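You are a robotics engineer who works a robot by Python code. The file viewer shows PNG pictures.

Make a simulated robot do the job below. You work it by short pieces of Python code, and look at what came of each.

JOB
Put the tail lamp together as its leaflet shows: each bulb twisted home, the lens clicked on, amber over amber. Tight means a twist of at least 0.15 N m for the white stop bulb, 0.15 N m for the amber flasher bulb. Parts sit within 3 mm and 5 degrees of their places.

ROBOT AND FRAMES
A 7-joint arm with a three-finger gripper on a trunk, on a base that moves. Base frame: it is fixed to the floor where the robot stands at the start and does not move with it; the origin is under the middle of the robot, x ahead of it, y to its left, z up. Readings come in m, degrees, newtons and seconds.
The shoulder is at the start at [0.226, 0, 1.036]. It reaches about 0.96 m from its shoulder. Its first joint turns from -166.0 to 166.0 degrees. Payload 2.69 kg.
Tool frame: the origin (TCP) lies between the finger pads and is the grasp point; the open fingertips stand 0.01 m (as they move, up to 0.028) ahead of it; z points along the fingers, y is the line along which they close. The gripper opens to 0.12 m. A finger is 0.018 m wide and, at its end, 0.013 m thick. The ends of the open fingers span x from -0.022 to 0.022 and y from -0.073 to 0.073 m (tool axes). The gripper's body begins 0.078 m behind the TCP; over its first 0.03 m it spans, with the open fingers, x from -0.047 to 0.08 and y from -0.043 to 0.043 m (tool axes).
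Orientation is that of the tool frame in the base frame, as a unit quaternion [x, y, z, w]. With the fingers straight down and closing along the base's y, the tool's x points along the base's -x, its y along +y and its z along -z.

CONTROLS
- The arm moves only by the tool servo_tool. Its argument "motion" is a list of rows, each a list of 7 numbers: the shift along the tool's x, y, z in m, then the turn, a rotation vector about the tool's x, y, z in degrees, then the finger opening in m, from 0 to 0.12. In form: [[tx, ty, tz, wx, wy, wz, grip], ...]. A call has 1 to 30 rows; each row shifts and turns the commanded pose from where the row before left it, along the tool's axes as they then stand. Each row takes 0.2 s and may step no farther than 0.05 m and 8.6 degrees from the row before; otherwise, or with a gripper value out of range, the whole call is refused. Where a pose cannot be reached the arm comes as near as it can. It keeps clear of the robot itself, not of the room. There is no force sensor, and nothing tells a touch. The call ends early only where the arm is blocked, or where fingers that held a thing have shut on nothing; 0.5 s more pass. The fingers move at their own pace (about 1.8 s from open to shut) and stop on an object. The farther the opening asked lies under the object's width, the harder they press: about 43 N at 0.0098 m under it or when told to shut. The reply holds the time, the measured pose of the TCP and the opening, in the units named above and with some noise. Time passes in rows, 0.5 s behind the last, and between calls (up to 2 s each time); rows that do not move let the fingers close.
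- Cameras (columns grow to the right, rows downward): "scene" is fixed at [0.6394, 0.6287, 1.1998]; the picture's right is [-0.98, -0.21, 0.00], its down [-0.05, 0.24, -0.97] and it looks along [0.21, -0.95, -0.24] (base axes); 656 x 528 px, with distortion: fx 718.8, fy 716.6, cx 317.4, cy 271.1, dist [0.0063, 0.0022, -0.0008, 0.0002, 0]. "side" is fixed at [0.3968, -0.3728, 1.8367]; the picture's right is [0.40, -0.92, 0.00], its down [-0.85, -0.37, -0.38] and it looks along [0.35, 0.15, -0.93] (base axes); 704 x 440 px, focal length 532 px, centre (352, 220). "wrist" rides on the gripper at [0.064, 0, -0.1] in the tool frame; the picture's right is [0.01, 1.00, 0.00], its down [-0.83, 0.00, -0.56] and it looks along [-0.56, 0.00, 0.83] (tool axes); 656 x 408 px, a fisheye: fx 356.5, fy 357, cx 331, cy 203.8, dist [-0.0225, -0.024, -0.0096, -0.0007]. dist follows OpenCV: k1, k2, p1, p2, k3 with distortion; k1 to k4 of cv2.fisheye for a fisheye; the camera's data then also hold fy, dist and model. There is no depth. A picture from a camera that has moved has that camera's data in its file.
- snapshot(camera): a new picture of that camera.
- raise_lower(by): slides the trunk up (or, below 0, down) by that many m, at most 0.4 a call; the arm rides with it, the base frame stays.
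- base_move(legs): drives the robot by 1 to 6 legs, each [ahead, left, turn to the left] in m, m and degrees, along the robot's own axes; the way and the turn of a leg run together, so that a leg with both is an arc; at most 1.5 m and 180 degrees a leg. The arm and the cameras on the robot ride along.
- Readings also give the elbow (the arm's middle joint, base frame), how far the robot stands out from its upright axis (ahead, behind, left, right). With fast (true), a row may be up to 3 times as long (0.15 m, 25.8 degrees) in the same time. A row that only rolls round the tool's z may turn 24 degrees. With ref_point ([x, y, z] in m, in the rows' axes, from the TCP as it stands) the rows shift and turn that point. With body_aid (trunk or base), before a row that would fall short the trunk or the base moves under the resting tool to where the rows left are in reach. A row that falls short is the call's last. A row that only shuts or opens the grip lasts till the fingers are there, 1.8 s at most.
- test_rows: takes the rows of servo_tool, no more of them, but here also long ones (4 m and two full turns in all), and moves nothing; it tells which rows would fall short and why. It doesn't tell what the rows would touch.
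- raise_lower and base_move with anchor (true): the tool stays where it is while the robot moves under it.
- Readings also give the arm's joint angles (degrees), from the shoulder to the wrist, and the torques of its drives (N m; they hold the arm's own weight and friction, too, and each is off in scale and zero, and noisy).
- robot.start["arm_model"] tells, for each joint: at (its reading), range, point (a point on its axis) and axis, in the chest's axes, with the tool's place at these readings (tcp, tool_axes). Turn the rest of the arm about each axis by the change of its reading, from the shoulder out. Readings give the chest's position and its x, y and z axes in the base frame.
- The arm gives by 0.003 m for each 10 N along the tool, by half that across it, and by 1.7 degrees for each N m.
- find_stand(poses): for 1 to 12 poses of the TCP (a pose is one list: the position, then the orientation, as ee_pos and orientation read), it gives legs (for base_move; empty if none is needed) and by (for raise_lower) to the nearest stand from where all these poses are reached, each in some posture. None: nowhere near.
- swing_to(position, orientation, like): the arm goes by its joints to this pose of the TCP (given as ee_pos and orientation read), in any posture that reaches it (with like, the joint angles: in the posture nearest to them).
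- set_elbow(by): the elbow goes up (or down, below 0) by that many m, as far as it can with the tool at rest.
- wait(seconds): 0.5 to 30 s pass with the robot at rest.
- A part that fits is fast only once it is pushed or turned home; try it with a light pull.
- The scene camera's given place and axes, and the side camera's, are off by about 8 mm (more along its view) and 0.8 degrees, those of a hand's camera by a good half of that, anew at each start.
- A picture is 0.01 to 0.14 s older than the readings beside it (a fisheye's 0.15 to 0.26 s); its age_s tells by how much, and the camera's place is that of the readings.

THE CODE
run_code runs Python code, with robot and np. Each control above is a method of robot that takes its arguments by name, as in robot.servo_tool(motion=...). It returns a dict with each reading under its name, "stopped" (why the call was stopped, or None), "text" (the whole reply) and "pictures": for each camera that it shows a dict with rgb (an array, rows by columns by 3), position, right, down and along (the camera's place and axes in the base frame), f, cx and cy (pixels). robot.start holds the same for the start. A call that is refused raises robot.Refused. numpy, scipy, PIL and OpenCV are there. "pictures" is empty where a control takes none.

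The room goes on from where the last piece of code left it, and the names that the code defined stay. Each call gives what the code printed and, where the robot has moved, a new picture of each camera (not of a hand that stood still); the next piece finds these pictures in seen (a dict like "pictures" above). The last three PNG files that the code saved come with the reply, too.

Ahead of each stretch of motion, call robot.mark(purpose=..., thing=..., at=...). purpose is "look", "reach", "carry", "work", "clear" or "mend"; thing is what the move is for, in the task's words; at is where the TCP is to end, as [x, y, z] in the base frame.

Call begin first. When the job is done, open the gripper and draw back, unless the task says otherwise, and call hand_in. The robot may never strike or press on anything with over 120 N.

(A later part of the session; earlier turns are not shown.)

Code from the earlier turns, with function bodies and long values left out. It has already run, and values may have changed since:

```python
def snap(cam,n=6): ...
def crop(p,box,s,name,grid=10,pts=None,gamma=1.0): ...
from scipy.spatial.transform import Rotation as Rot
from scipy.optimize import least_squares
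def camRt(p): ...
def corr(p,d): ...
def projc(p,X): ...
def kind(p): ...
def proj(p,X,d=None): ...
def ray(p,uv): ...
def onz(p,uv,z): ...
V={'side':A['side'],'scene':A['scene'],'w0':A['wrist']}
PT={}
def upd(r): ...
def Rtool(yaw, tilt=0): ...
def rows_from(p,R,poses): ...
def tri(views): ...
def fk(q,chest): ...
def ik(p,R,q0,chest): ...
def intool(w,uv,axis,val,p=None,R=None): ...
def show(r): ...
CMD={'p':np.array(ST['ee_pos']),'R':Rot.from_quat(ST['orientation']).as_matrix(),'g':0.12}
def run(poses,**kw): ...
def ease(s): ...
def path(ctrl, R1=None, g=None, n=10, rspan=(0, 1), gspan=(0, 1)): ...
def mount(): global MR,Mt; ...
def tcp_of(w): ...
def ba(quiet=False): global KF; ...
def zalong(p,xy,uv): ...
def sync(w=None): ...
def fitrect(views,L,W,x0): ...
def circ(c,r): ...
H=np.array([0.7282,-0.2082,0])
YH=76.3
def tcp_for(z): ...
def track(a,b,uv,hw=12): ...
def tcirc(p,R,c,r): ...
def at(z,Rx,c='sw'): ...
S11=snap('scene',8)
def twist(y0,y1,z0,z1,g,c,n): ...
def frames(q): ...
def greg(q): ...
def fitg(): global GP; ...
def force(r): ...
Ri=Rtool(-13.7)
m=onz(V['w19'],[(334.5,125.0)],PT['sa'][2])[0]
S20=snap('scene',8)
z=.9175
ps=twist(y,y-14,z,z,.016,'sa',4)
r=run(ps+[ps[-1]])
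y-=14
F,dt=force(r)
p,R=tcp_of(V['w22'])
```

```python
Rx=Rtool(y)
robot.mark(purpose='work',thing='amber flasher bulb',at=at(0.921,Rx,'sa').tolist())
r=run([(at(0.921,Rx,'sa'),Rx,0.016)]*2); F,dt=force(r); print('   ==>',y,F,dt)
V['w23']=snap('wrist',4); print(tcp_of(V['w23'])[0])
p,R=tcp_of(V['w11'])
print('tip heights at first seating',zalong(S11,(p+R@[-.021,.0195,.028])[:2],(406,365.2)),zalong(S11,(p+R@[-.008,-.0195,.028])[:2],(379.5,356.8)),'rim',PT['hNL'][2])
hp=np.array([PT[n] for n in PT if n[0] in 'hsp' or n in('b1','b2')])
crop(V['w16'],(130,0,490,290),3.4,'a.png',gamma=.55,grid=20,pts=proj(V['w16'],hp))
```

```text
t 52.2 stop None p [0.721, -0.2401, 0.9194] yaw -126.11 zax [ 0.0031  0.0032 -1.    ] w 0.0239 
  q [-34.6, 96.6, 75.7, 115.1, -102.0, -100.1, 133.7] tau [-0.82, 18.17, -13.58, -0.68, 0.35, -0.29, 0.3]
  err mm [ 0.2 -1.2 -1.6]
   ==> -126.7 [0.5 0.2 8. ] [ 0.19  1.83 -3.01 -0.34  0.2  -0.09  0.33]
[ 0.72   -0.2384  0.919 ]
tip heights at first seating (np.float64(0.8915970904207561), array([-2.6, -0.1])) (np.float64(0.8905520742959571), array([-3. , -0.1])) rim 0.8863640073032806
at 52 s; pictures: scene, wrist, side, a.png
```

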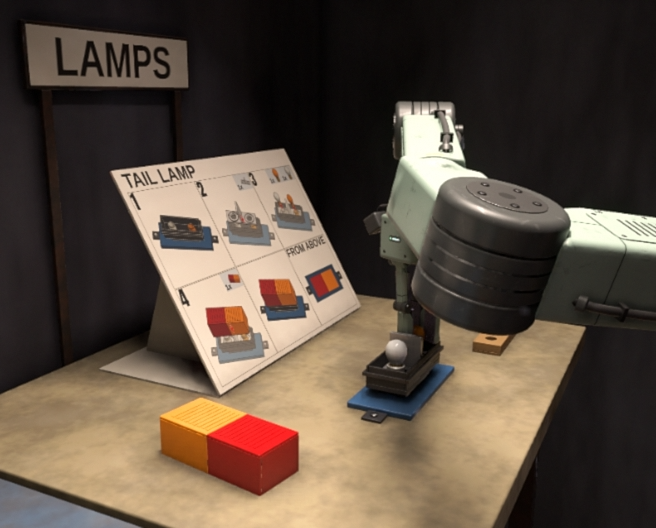

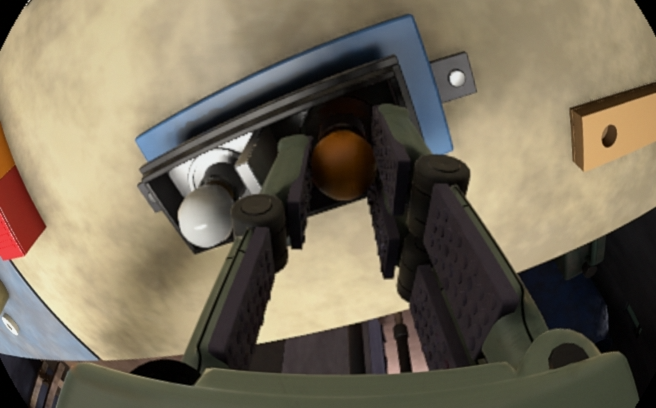

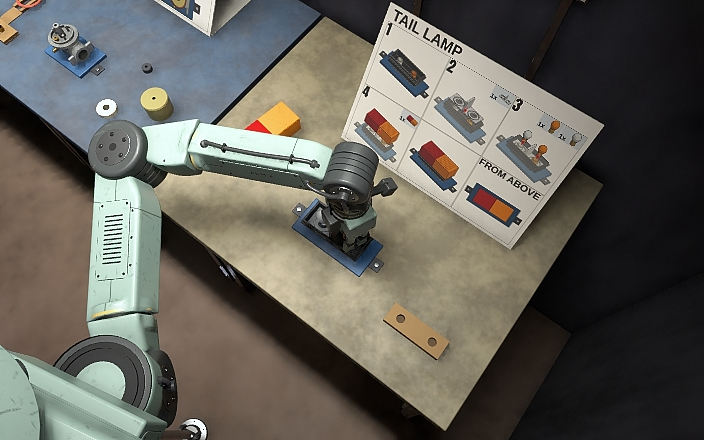

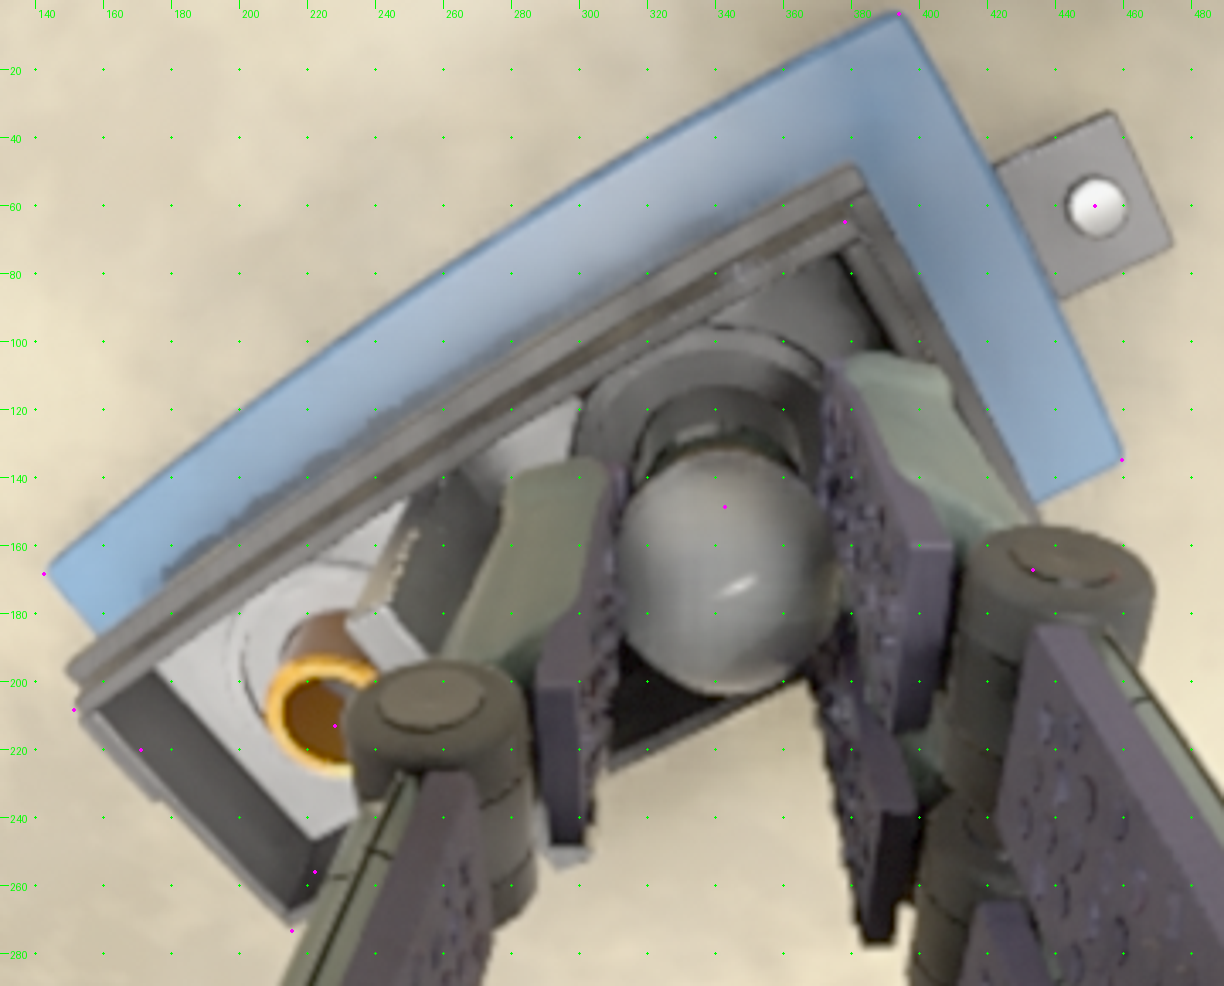

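```python
robot.mark(purpose='clear',thing='amber flasher bulb',at=at(0.962,Rx,'sa').tolist())
ps=[(at(0.919,Rx,'sa'),Rx,0.0285)]*3+[(at(z,Rx,'sa'),Rx,g) for z,g in ((.923,.0285),(.933,.0285),(.946,.0285),(.957,.0285),(.962,.036))]
r=run(ps); print(*force(r))
p,R=sync(); V['w24']=snap('wrist',3)
LC=np.mean([PT[n] for n in ('lAL','lAR','lRL','lRR')],0); d=PT['lAL']+PT['lAR']-PT['lRL']-PT['lRR']; YL=np.degrees(np.arctan2(d[1],d[0])); print(LC,YL)
GL=np.array([LC[0],LC[1],0.879])
def trap(s,a=.25):
    s=np.clip(s,0,1); v=1/(1-a)
    return v*s*s/(2*a) if s<a else (1-v*(1-s)**2/(2*a) if s>1-a else v*(s-a/2))
n=30
ps=path([p+[0.01,0.02,0.035],GL+[-0.02,-0.03,0.10],GL+[0,0,0.115],GL],None,0.088,n=n,gspan=(0.1,.6))
y0=np.degrees(np.arctan2(R[1,1],R[0,1])); E=Rot.from_matrix(R@Rtool(y0).T).as_rotvec()
ys=[y0+(YL+90-y0)*trap((i+1)/25,.08) for i in range(n)]
ps=[(q,Rot.from_rotvec(E*max(0,1-(i+1)/20)).as_matrix()@Rtool(ys[i]),g) for i,(q,_,g) in enumerate(ps)]
for (q,_,g),yy in zip(ps,ys): print(q,round(yy,1),round(g,3))
print(robot.test_rows(motion=rows_from(CMD['p'],CMD['R'],ps))['text'])
crop(V['w24'],(160,0,520,230),3,'a.png',gamma=.6,grid=0)
```

```text
t 54.4 stop None p [0.7222, -0.2396, 0.9628] yaw -126.73 zax [ 0.0013  0.0038 -1.    ] w 0.0358 
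  q [-34.8, 102.7, 73.5, 112.2, -108.1, -100.1, 135.7] tau [-0.76, 16.53, -10.35, -1.26, 0.15, -0.17, -0.05]
  err mm [ 1.4 -0.7  0.8]
[-0.  -0.2  0.1] [ 0.25  0.31  0.06  0.11  0.    0.03 -0.02]
true tcp [ 0.7217 -0.2387  0.963 ] yaw -126.70 z [ 0.0024  0.0053 -1.    ] vs cmd mm [0.9 0.2 1. ]
[0.8764 0.0187 0.8803] -23.17724050426064
[ 0.7218 -0.2385  0.9634] -124.6 0.036
[ 0.7222 -0.2377  0.9645] -118.3 0.036
[ 0.723  -0.2361  0.9662] -109.9 0.036
[ 0.7246 -0.2333  0.9685] -101.5 0.039
[ 0.7272 -0.2287  0.971 ] -93.0 0.043
[ 0.731  -0.222   0.9737] -84.6 0.046
[ 0.7364 -0.2128  0.9763] -76.2 0.05
[ 0.7434 -0.2009  0.9787] -67.8 0.053
[ 0.752  -0.1863  0.9807] -59.4 0.057
[ 0.7622 -0.1692  0.9823] -51.0 0.06
[ 0.7736 -0.1501  0.9832] -42.6 0.064
[ 0.7858 -0.1297  0.9836] -34.1 0.067
[ 0.7985 -0.1087  0.9833] -25.7 0.071
[ 0.811  -0.0878  0.9822] -17.3 0.074
[ 0.8231 -0.068   0.9802] -8.9 0.078
[ 0.8342 -0.0497  0.9773] -0.5 0.081
[ 0.844  -0.0335  0.9734] 7.9 0.085
[ 0.8525 -0.0198  0.9683] 16.3 0.088
[ 0.8594 -0.0085  0.962 ] 24.8 0.088
[0.8648 0.0003 0.9545] 33.2 0.088
[0.8689 0.0069 0.946 ] 41.6 0.088
[0.8718 0.0115 0.9365] 50.0 0.088
[0.8738 0.0147 0.9265] 58.4 0.088
[0.8751 0.0166 0.9164] 64.7 0.088
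[0.8758 0.0178 0.9065] 66.8 0.088
[0.8762 0.0184 0.8975] 66.8 0.088
[0.8764 0.0186 0.8898] 66.8 0.088
[0.8764 0.0187 0.8839] 66.8 0.088
[0.8764 0.0187 0.8803] 66.8 0.088
[0.8764 0.0187 0.879 ] 66.8 0.088
every row is in reach
at 54 s; pictures: scene, wrist, side, a.png
```

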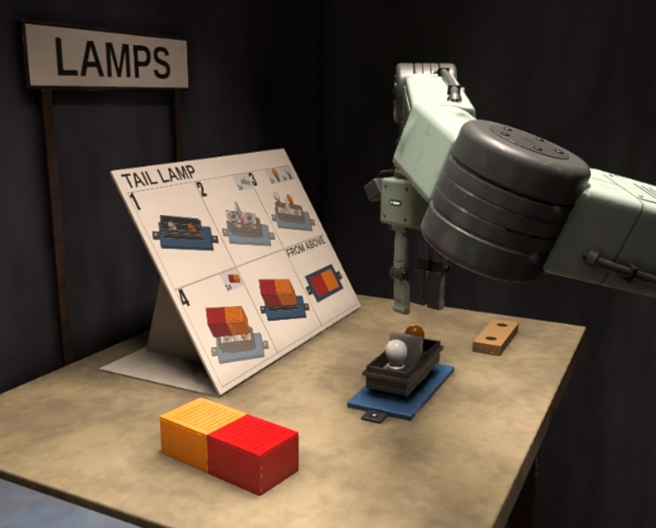

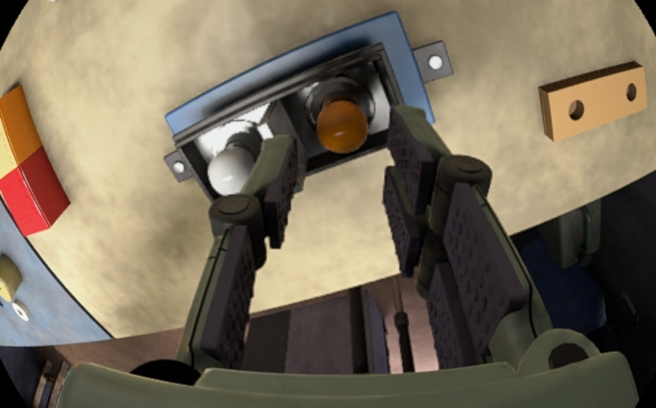

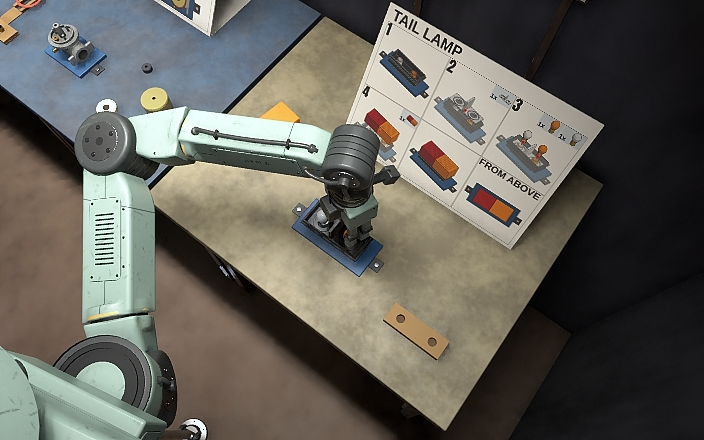

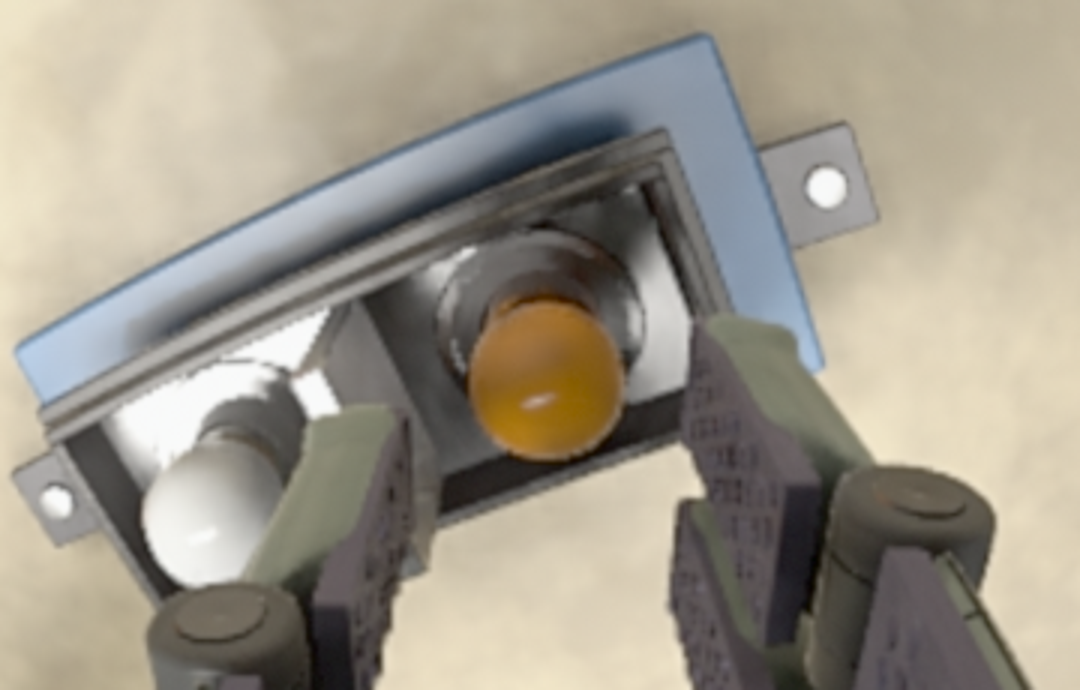

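```python
robot.mark(purpose='reach',thing='lens',at=GL.tolist())
r=run(ps); print(*force(r))
V['w25']=snap('wrist',6); print(tcp_of(V['w25'])); S25=snap('scene',6)
lp=np.array([PT[n] for n in PT if n[0]=='l'])
crop(V['w25'],(160,0,520,330),3,'a.png',gamma=.8,grid=20,pts=proj(V['w25'],lp))
crop(S25,(355,310,450,400),10,'c.png',gamma=.7,pts=proj(S25,[[*PT['sw'][:2],.9005],[*PT['sa'][:2],.9005]]))
```

```text
t 60.7 stop None p [0.8749, 0.0175, 0.8789] yaw 66.82 zax [-0.0012 -0.0059 -1.    ] w 0.0885 
  q [-54.1, 104.9, 93.8, 89.2, -105.3, -86.5, -10.9] tau [-1.11, 20.89, -11.11, -1.18, 0.14, -0.18, -0.02]
  err mm [-1.5 -1.2 -0.1]
[ 0.  -0.  -0.1] [-0.1  -0.1  -0.02 -0.09 -0.01  0.02  0.01]
(array([0.8748, 0.0181, 0.8784]), array([[-0.9185,  0.3953, -0.0007],
       [ 0.3953,  0.9185, -0.0063],
       [-0.0018, -0.006 , -1.    ]]))
at 61 s; pictures: scene, wrist, side, a.png, c.png
```

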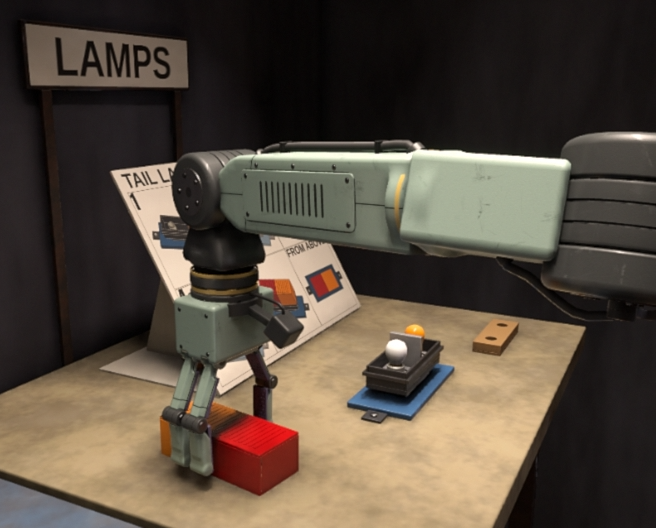

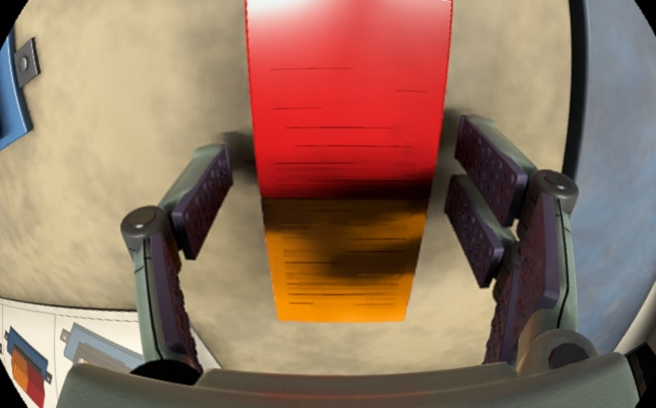

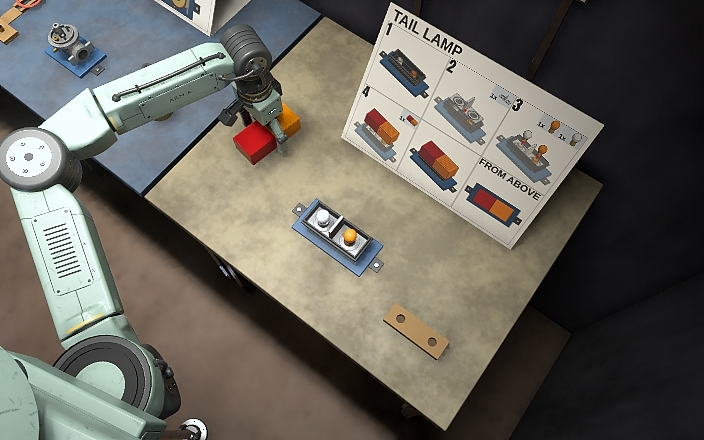

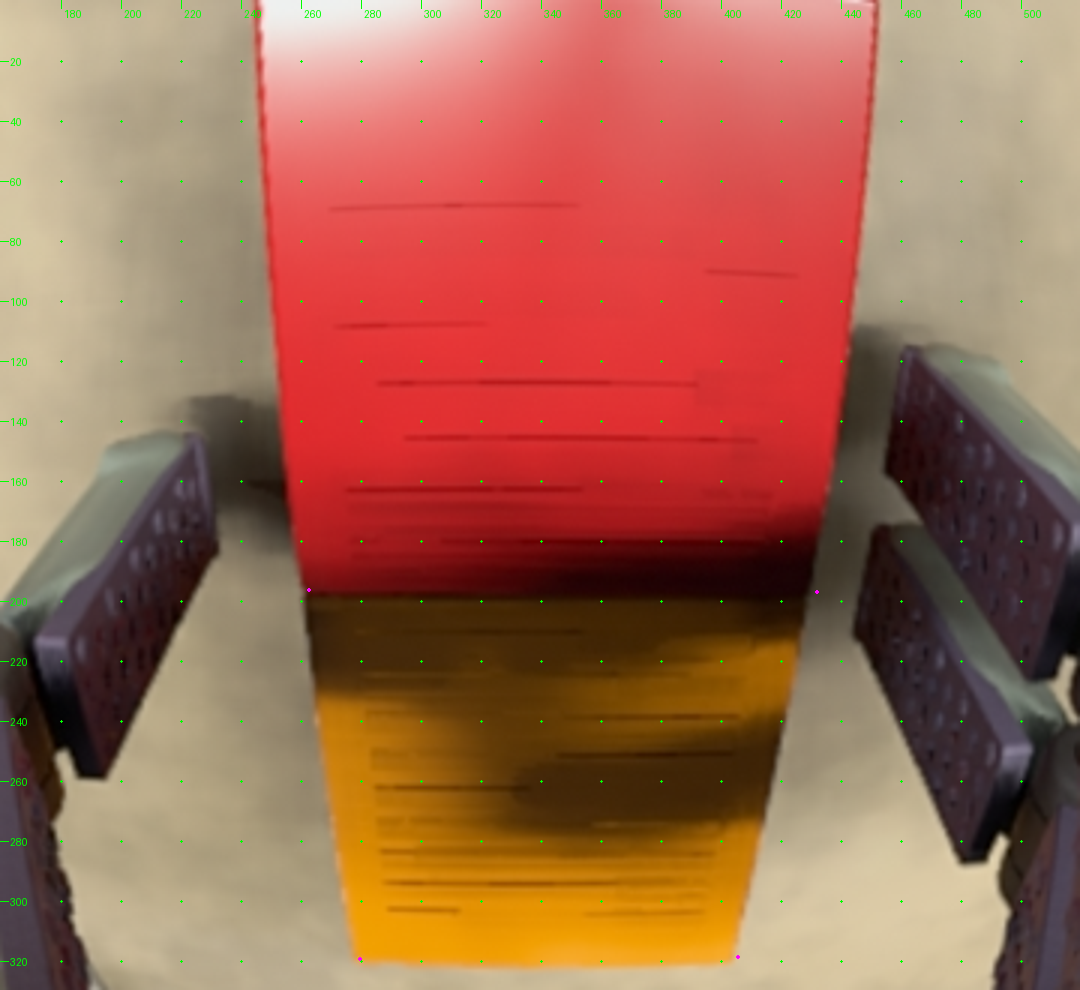

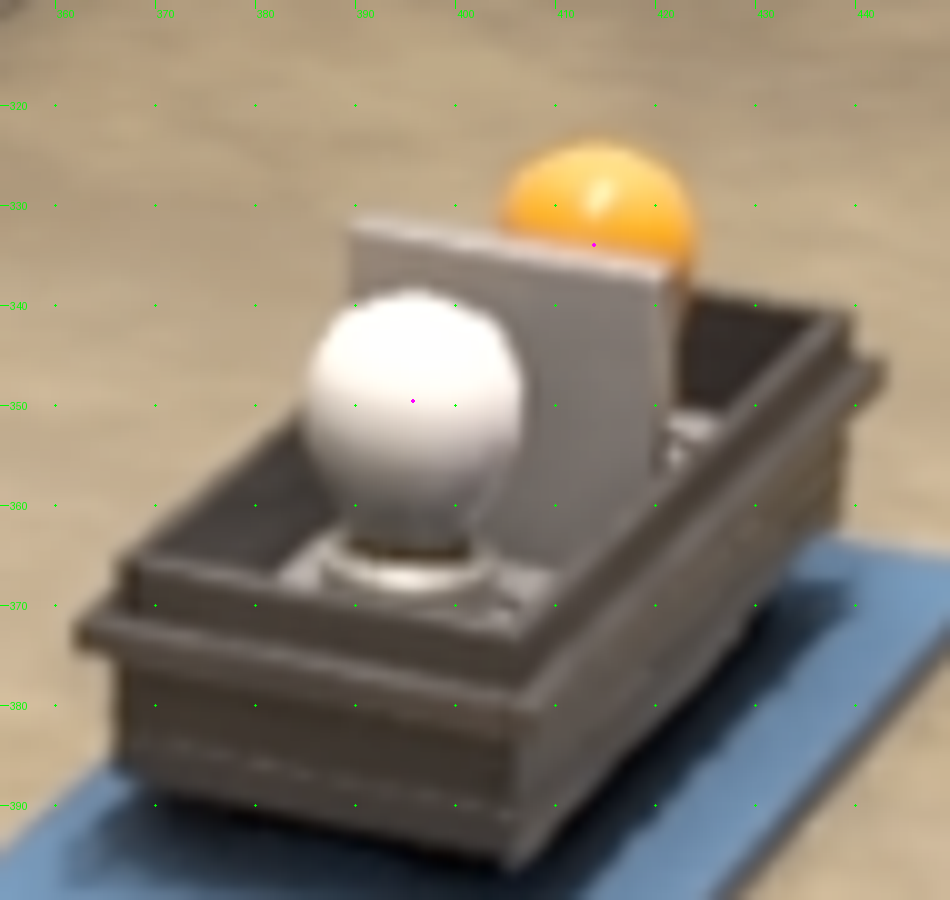

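```python
p,R=sync(V['w25'])
m=onz(V['w25'],[(261.3,198),(430,199)],LC[2]).mean(0); print(m,R.T@(m-p))
GL=np.array([m[0],m[1],0.8785]); Rp=Rtool(YL+90)
robot.mark(purpose='reach',thing='lens',at=GL.tolist())
r=run([(GL,Rp,0.075),(GL,Rp,0.064),(GL,Rp,0.047)]); print(*force(r))
assert 0.053<r['width']<0.061
W=np.array([H[0],H[1],0.934]); Ri=Rtool(YH-90)
ps=path([GL+[0,0,0.10],[0.80,-0.10,1.04],W+[0,0,0.085],W+[0,0,0.07],W+[0,0,0.05],W],Ri,0.047,n=20,rspan=(0.08,0.75))
for q,Q,_ in ps: print(q-[H[0],H[1],.039],round(np.degrees(np.arctan2(Q[1,1],Q[0,1])),1))
t=robot.test_rows(motion=rows_from(CMD['p'],CMD['R'],ps))['text']; print(t)
assert all(np.linalg.norm((q-H)[:2])<0.002 or np.linalg.norm((q-H)[:2])>0.16 or q[2]-.039>0.925 for q,_,_ in ps) and 'every' in t
robot.mark(purpose='carry',thing='lens',at=[W[0],W[1],0.919])
r=run(ps+[ps[-1]]); print(*force(r))
V['w26']=snap('wrist',6); print(tcp_of(V['w26'])); S26=snap('scene',8); D26=snap('side',8)
crop(V['w26'],(200,0,490,340),3.5,'a.png',gamma=.8,grid=10)
crop(S26,(350,290,460,405),9,'b.png',gamma=.7)
crop(D26,(285,180,390,280),10,'c.png',gamma=.7)
```

```text
true tcp [0.8748 0.0181 0.8784] yaw 66.71 z [-0.0007 -0.0063 -1.    ] vs cmd mm [-1.7 -0.7 -0.6]
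[0.877  0.0181 0.8803] [-0.0021  0.0009 -0.0018]
t 62.4 stop None p [0.8772, 0.0182, 0.88] yaw 66.82 zax [-0.0055  0.0032 -1.    ] w 0.0581 
  q [-53.6, 105.0, 93.9, 88.7, -105.1, -86.9, -10.8] tau [-1.3, 21.1, -11.09, -1.04, 0.12, -0.22, -0.07]
  err mm [0.2 0.1 1.5]
[-0.2  0.1  0.1] [-0.29  0.03 -0.01  0.08 -0.03 -0.02 -0.04]
[0.1488 0.2262 0.8432] 66.8
[0.1482 0.2252 0.8538] 66.6
[0.1457 0.2214 0.8704] 64.5
[0.1397 0.2123 0.8909] 59.9
[0.1291 0.196  0.913 ] 53.0
[0.1135 0.1723 0.934 ] 45.0
[0.0939 0.1425 0.9514] 37.0
[0.0724 0.1097 0.9636] 29.0
[0.0513 0.0777 0.9699] 21.0
[0.0331 0.0501 0.9708] 12.9
[0.0191 0.0289 0.9673] 4.9
[0.0097 0.0147 0.9606] -2.9
[0.0042 0.0064 0.9517] -8.9
[0.0015 0.0023 0.9415] -12.5
[0.0004 0.0006 0.9307] -13.7
[0.0001 0.0001 0.92  ] -13.7
[0.     0.     0.9101] -13.7
[0.     0.     0.9021] -13.7
[0.     0.     0.8968] -13.7
[0.    0.    0.895] -13.7
every row is in reach
t 66.8 stop None p [0.7291, -0.2101, 0.9322] yaw -13.49 zax [ 0.0016  0.0012 -1.    ] w 0.0581 
  q [-41.1, 105.9, 79.3, 115.0, -108.8, -92.6, 27.6] tau [-0.84, 16.03, -10.49, -2.17, 0.21, -0.21, -0.07]
  err mm [ 0.9 -1.9 -1.8]
[0.3 0.  0.8] [ 0.17  0.3  -0.12 -0.51  0.06 -0.01 -0.04]
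(array([ 0.7276, -0.2074,  0.9326]), array([[ 0.234 ,  0.9722,  0.0006],
       [ 0.9722, -0.234 , -0.0026],
       [-0.0024,  0.0012, -1.    ]]))
at 67 s; pictures: scene, wrist, side, a.png, b.png, c.png
```

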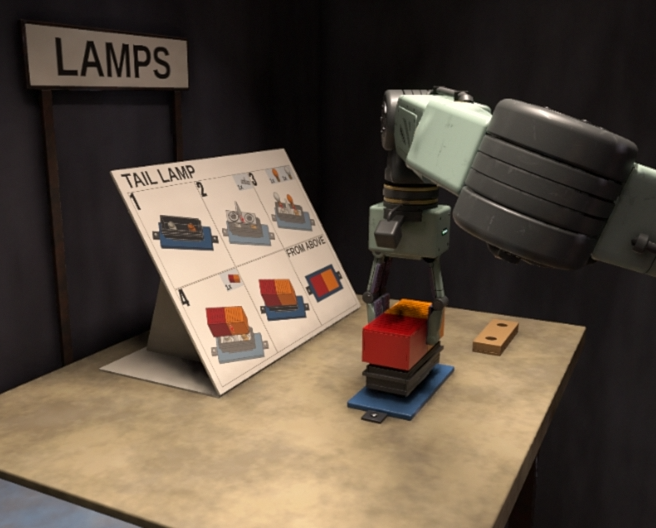

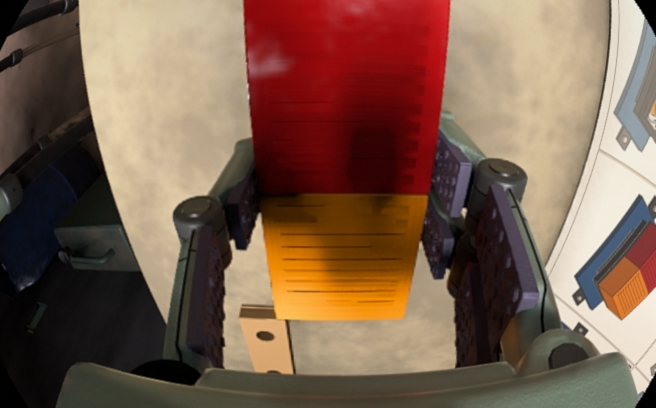

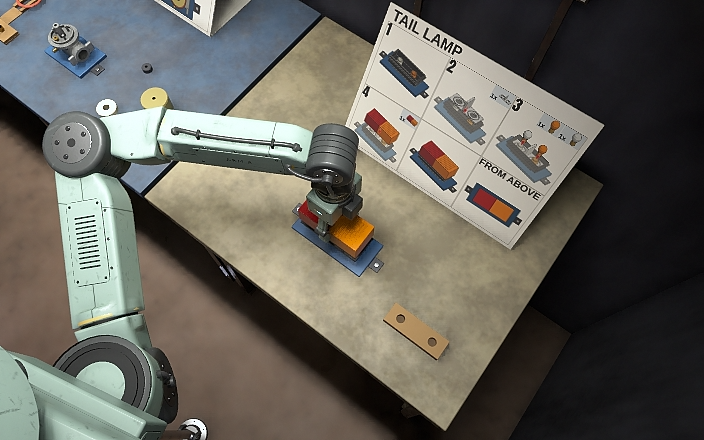

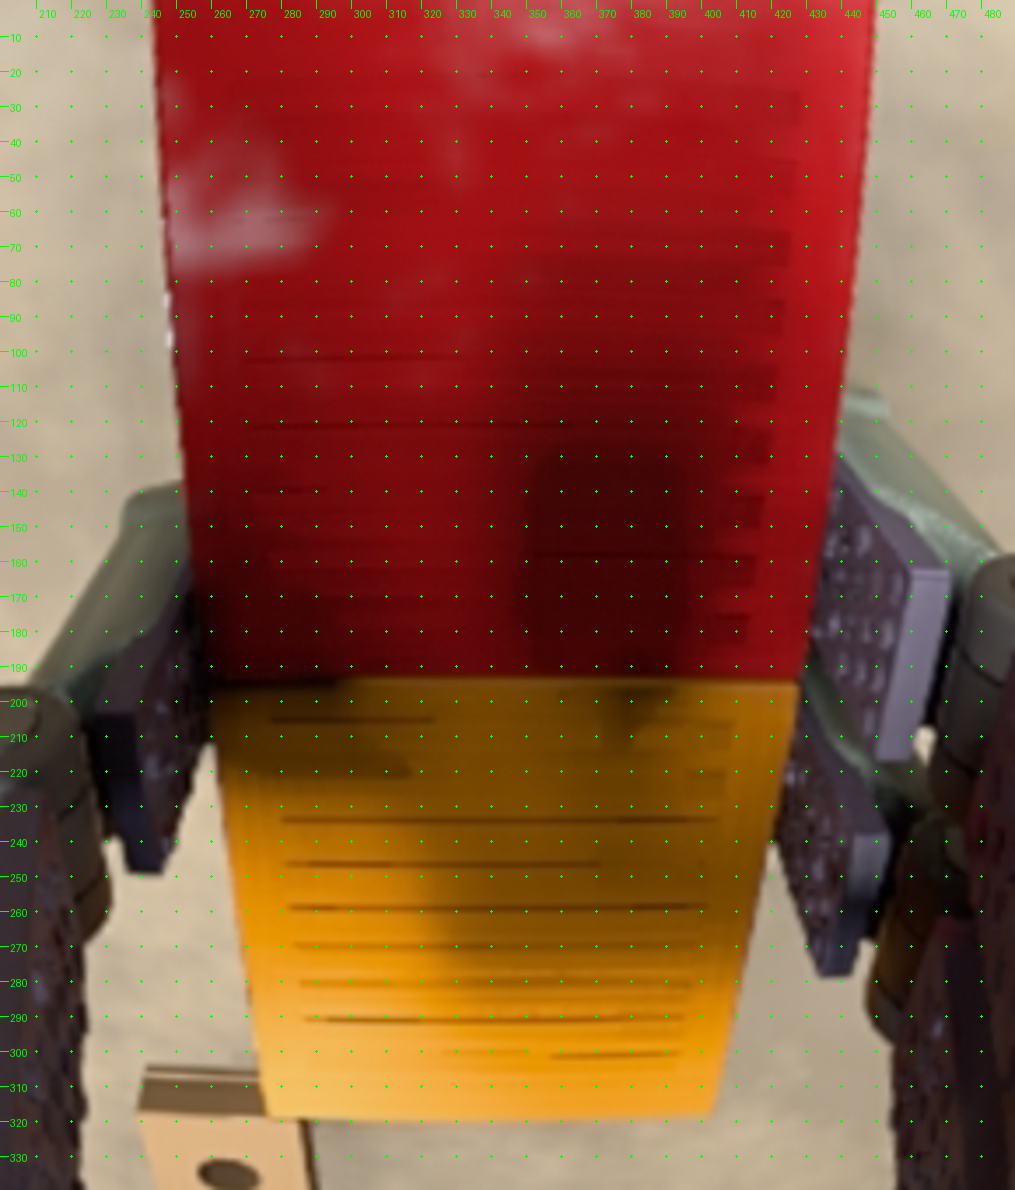

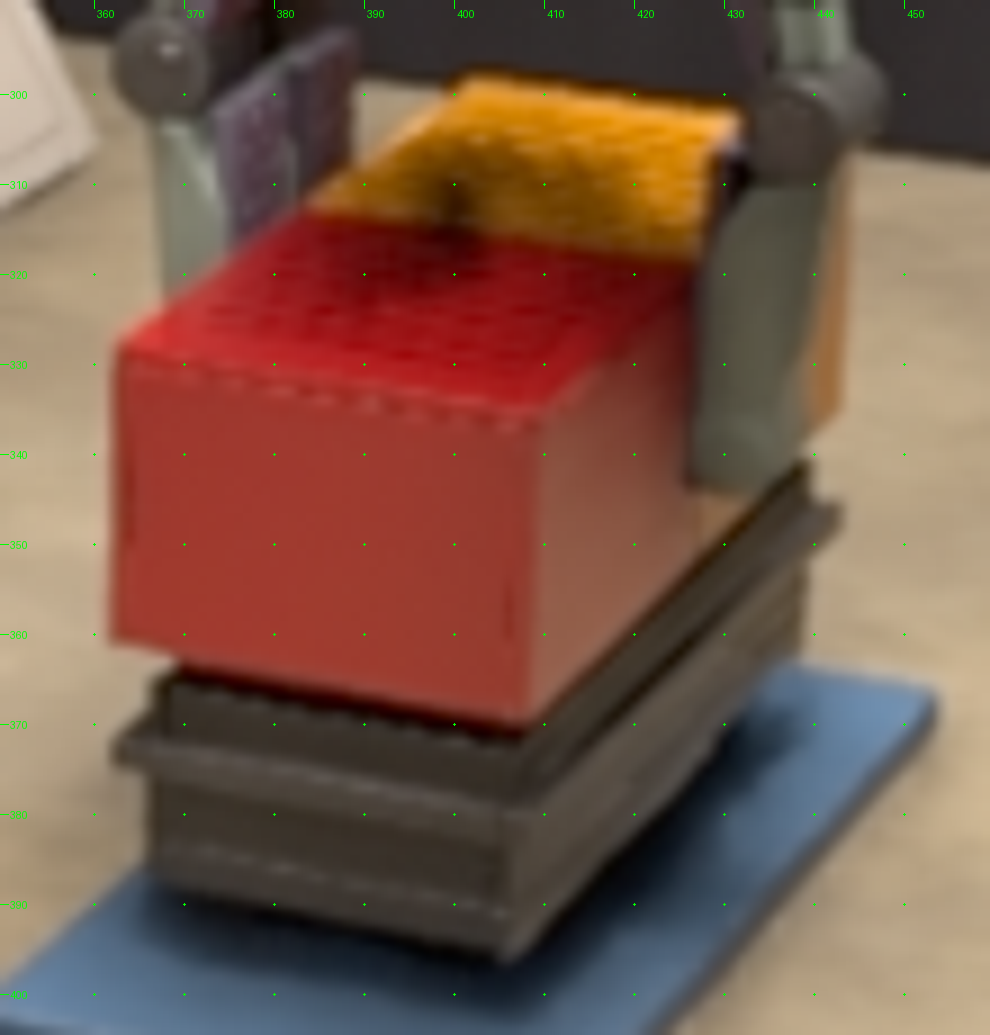

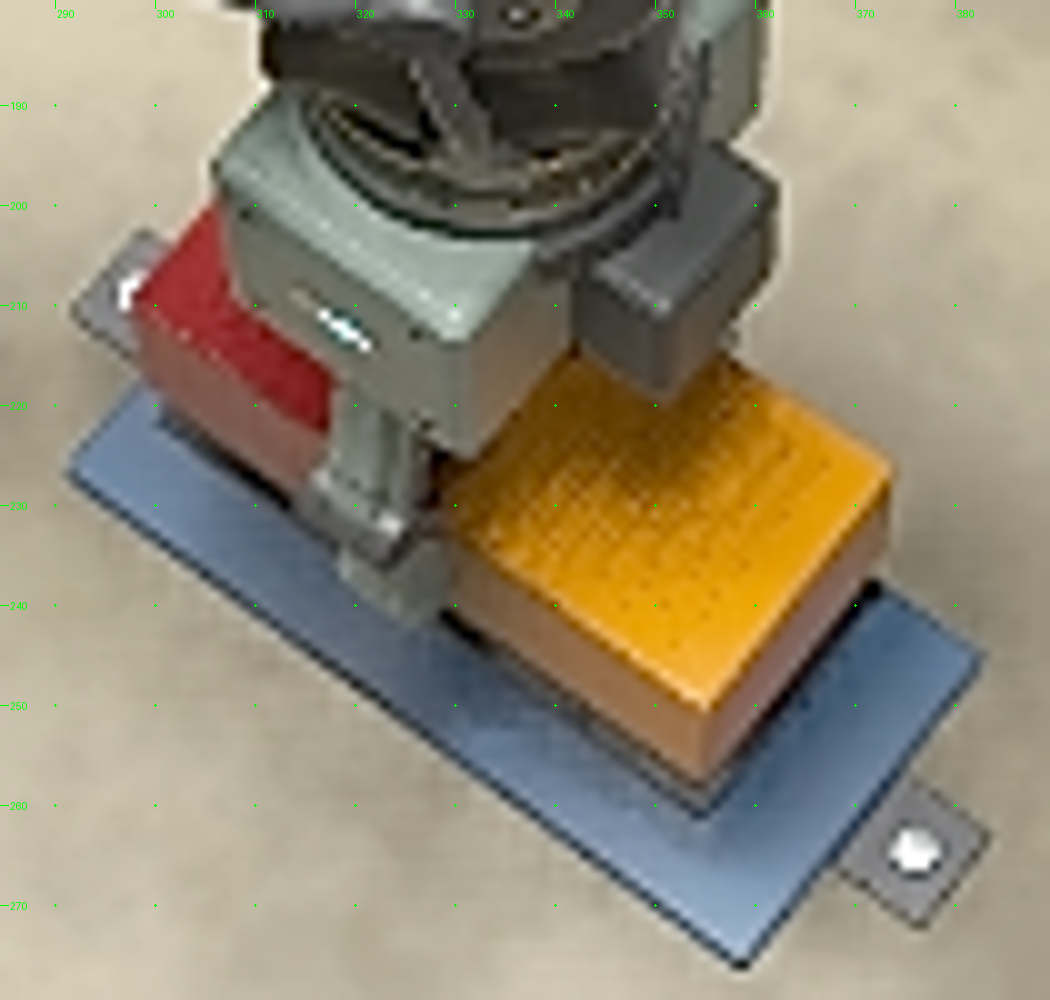

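```python
LL,LW,LH=.1325,.058,.0408
def fitbox(views,x0,flat=False):
    def f(x):
        Rm=Rot.from_euler('ZYX',x[3:],degrees=True)
        return np.r_[np.concatenate([(proj(p,x[:3]+Rm.apply(np.array(list(o))*[LL/2,LW/2,LH]))-np.array(list(o.values()))).ravel() for p,o in views]),x[4:]*(20 if flat else .5)]
    s=least_squares(f,x0,x_scale=[.001]*3+[1]*3); print(s.x,s.fun.round(1)); return s.x
x0=[.728,-.208,.893,76.3,0,0]
lx=fitbox([(D26,{(1,1,1):(297.3,209.5),(-1,1,1):(355,250.5),(-1,-1,1):(374,226.3),(-1,1,0):(354.7,258.3),(-1,-1,0):(373.5,234.7)}),
 (S26,{(1,-1,1):(362,328),(1,1,1):(409.7,335.7),(-1,-1,1):(401,297.5),(0,-1,1):(383,312.3),(1,-1,0):(361.5,361),(1,1,0):(408.7,369.5),(-1,1,0):(443.2,335.3)})],x0)
fx=fitbox([(D26,{(1,1,0):(300,221.5),(-1,1,0):(354.3,261),(-1,-1,0):(372.5,237.7)}),(S26,{(1,-1,0):(361.7,371.3),(1,1,0):(408.5,379.7),(-1,1,0):(443.2,345.2)})],x0,True)
p,R=tcp_of(V['w26'])
q=intool(V['w26'],[(259,194),(428.3,194.5),(276,318.7),(403.7,318.3),(243.3,2),(450,2)],2,-0.001,p,R); print(q, q[:2].mean(0))
```

```text
[ 0.7291 -0.2076  0.8935 76.8543  0.5988  0.0117] [-0.1  0.5 -0.   0.2  0.   0.1  0.2 -0.4 -0.3 -0.2 -0.  -0.  -0.  -0.1  0.5  1.   0.  -0.  -0.1 -0.1 -0.2 -0.  -0.3 -0.9  0.3  0. ]
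[ 0.7281 -0.2078  0.8799 76.5125 -0.0011  0.0003] [-0.3 -0.2  0.2 -0.1  0.2  0.1  0.  -0.1 -0.   0.4  0.2 -0.2 -0.   0. ]
[[-0.001  -0.0289 -0.001 ]
 [-0.0008  0.0293 -0.001 ]
 [-0.0686 -0.0294 -0.001 ]
 [-0.0686  0.0299 -0.001 ]
 [ 0.0622 -0.0291 -0.001 ]
 [ 0.0637  0.029  -0.001 ]] [-0.0009  0.0002 -0.001 ]
at 67 s; pictures: none, as the robot has not moved
```

```python
p,R=sync(V['w26'])
C=(Rot.from_euler('ZYX',[76.5,0.15,0],degrees=True)*Rot.from_euler('ZYX',lx[3:],degrees=True).inv()).as_matrix()
RL=C@R; offL=R.T@(lx[:3]-p); print(offL,RL[:,2])
def lens_at(h): return np.array([fx[0],fx[1],fx[2]+h])-RL@offL
robot.mark(purpose='carry',thing='lens',at=lens_at(0).tolist())
r=run([(lens_at(h),RL,.047) for h in (.012,.010,.008,.006,.004,.002,.0005,0)]); print(*force(r))
V['w27']=snap('wrist',3); print(tcp_of(V['w27'])[0]); S27=snap('scene',8); D27=snap('side',8)
def boxpts(x): return x[:3]+Rot.from_euler('ZYX',x[3:],degrees=True).apply(np.array([(a,b,c) for a in(-1,1) for b in(-1,1) for c in (0,1)])*[LL/2,LW/2,LH])
crop(S27,(350,290,460,405),9,'b.png',gamma=.7,pts=proj(S27,boxpts(fx)))
crop(D27,(285,180,390,280),10,'c.png',gamma=.7,pts=proj(D27,boxpts(fx)))
```

```text
true tcp [ 0.7276 -0.2074  0.9326] yaw -13.53 z [ 0.0006 -0.0026 -1.    ] vs cmd mm [-0.6  0.8 -1.4]
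[0.0002 0.0014 0.039 ] [ 0.0026  0.005  -1.    ]
t 68.7 stop None p [0.7285, -0.2093, 0.92] yaw -13.97 zax [ 0.0035  0.0053 -1.    ] w 0.0581 
  q [-41.0, 105.8, 81.1, 115.9, -107.8, -91.2, 27.6] tau [-0.48, 15.16, -9.64, -1.17, -0.07, -0.47, 0.02]
  err mm [ 1.9 -1.4  1.1]
[-1.1  0.5 -1.6] [ 0.53 -0.53  0.74  0.38 -0.22 -0.27  0.05]
[ 0.7267 -0.2088  0.9195]
at 69 s; pictures: scene, wrist, side, b.png, c.png
```

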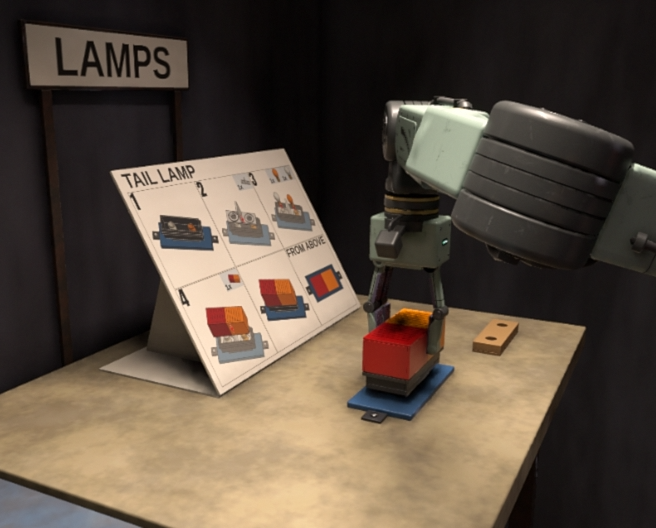

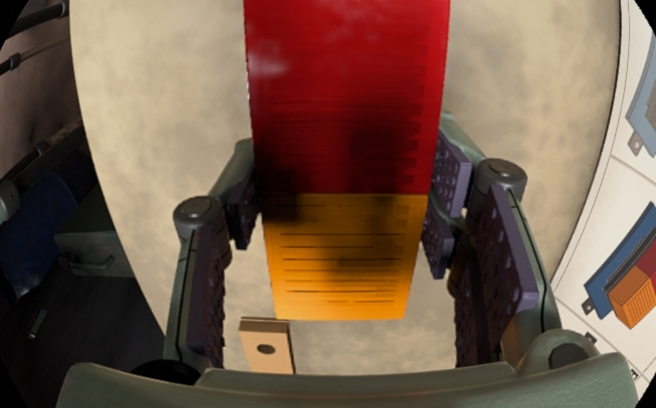

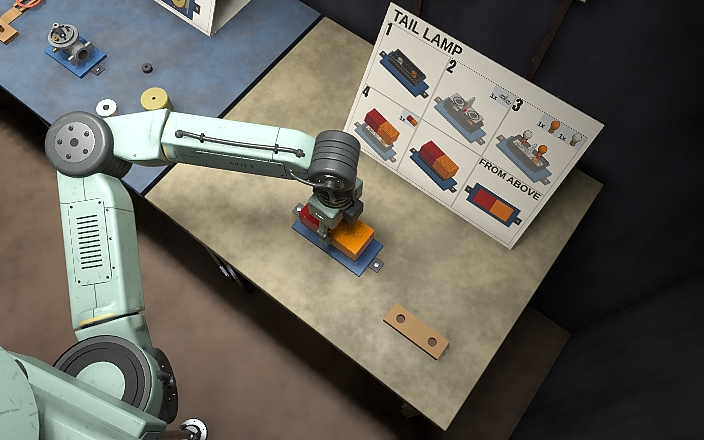

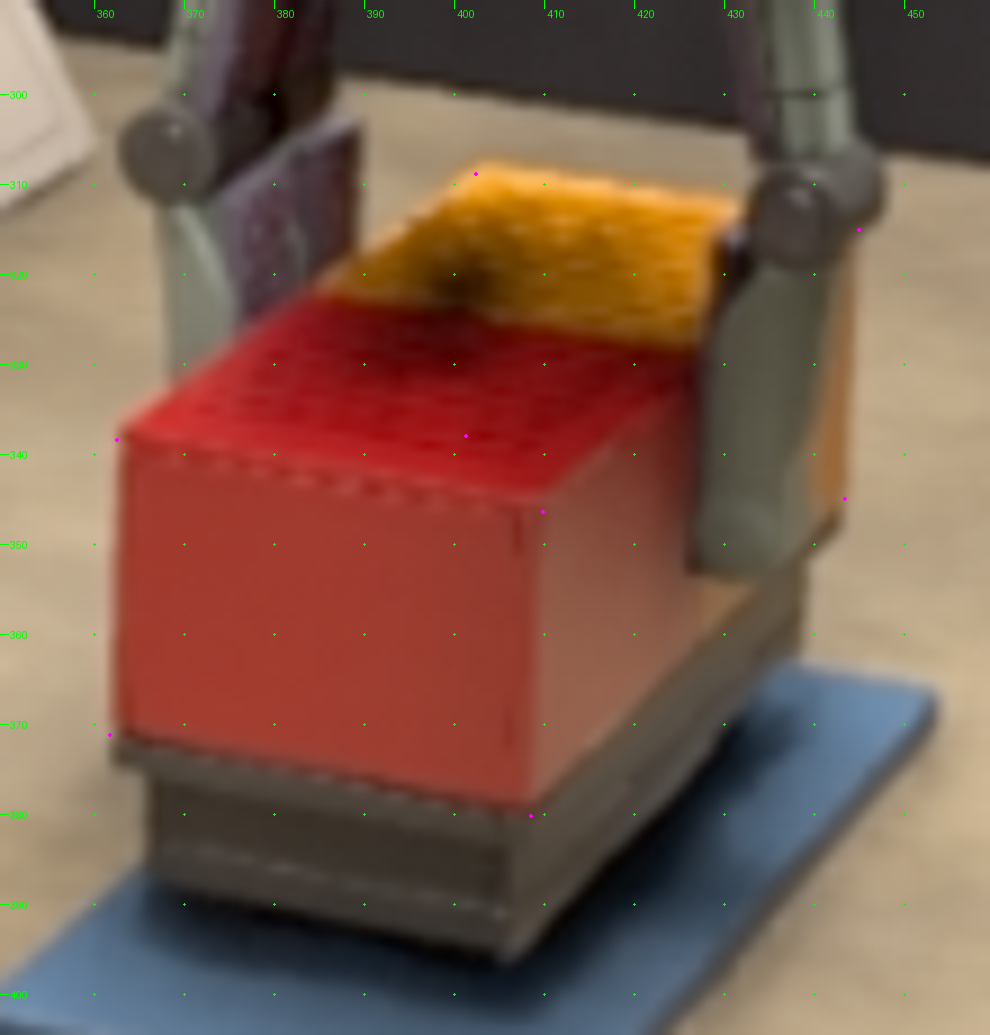

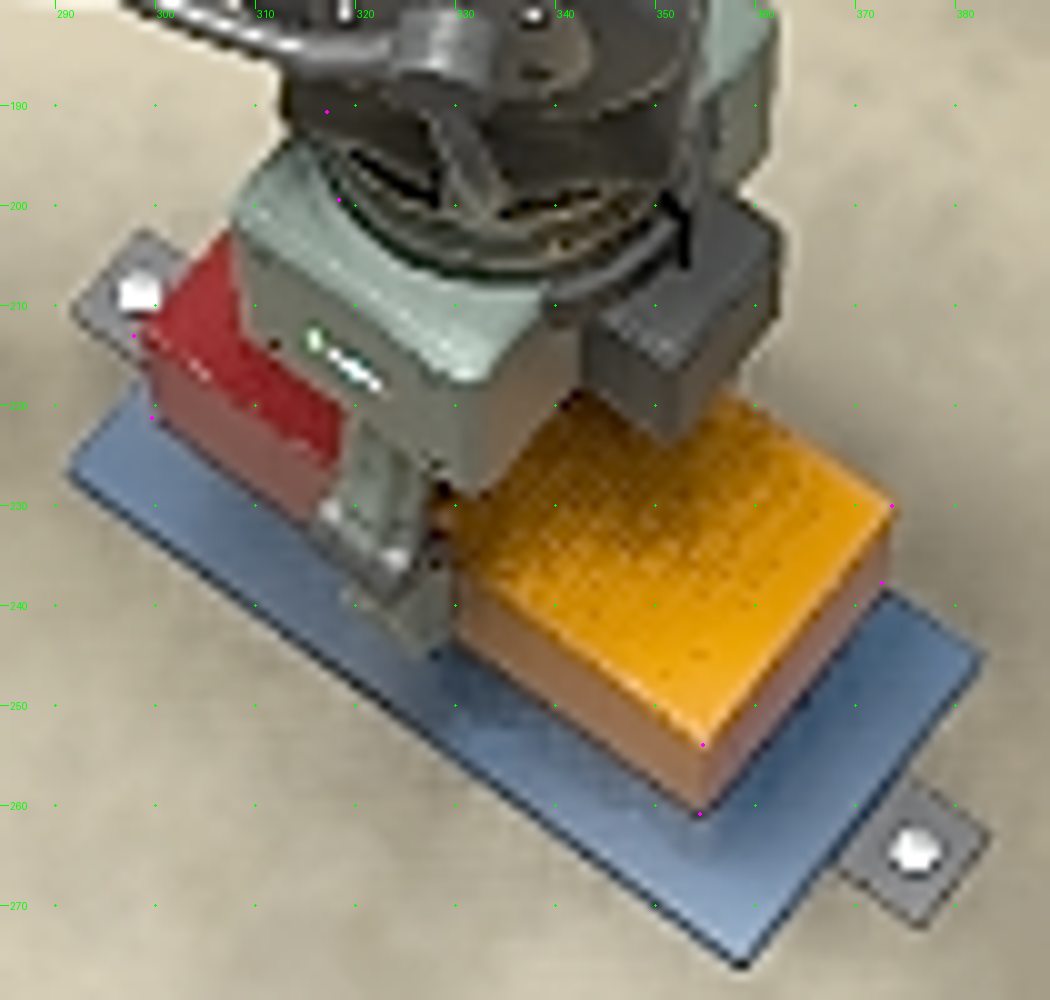

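```python
robot.mark(purpose='work',thing='lens',at=lens_at(-.008).tolist())
r=run([(lens_at(h),RL,.047) for h in (-.002,-.004,-.006,-.008,-.008)]); print(*force(r))
V['w28']=snap('wrist',3); print(tcp_of(V['w28'])[0]); S28=snap('scene',8)
print(track(S27,S28,[(364,339),(409,345),(403,309),(368,306),(409,379),(373,414)],6))
print(track(V['w27'],V['w28'],[(403,318),(427,195)]))
crop(S28,(350,290,460,405),9,'b.png',gamma=.7,pts=proj(S28,boxpts(fx)))
```

```text
t 69.8 stop None p [0.7285, -0.2093, 0.9199] yaw -13.97 zax [ 0.0035  0.0053 -1.    ] w 0.0581 
  q [-40.8, 105.5, 81.2, 115.7, -107.6, -91.3, 27.6] tau [-1.17, 11.47, -2.15, 1.36, -0.06, -0.64, -0.02]
  err mm [ 1.9 -1.4  9. ]
[ -1.2   1.5 -21.8] [-0.16 -4.28  8.27  2.86 -0.21 -0.44  0.01]
[ 0.7267 -0.2089  0.9195]
[[-0.1   0.31  0.99]
 [-0.15  0.79  0.92]
 [-0.19  0.22  0.97]
 [-0.16  0.34  0.97]
 [-0.37  0.74  0.96]
 [ 0.   -0.02  1.  ]]
[[ 0.09  0.57  0.91]
 [-0.02 -0.06  1.  ]]
at 70 s; pictures: scene, wrist, side, b.png
```

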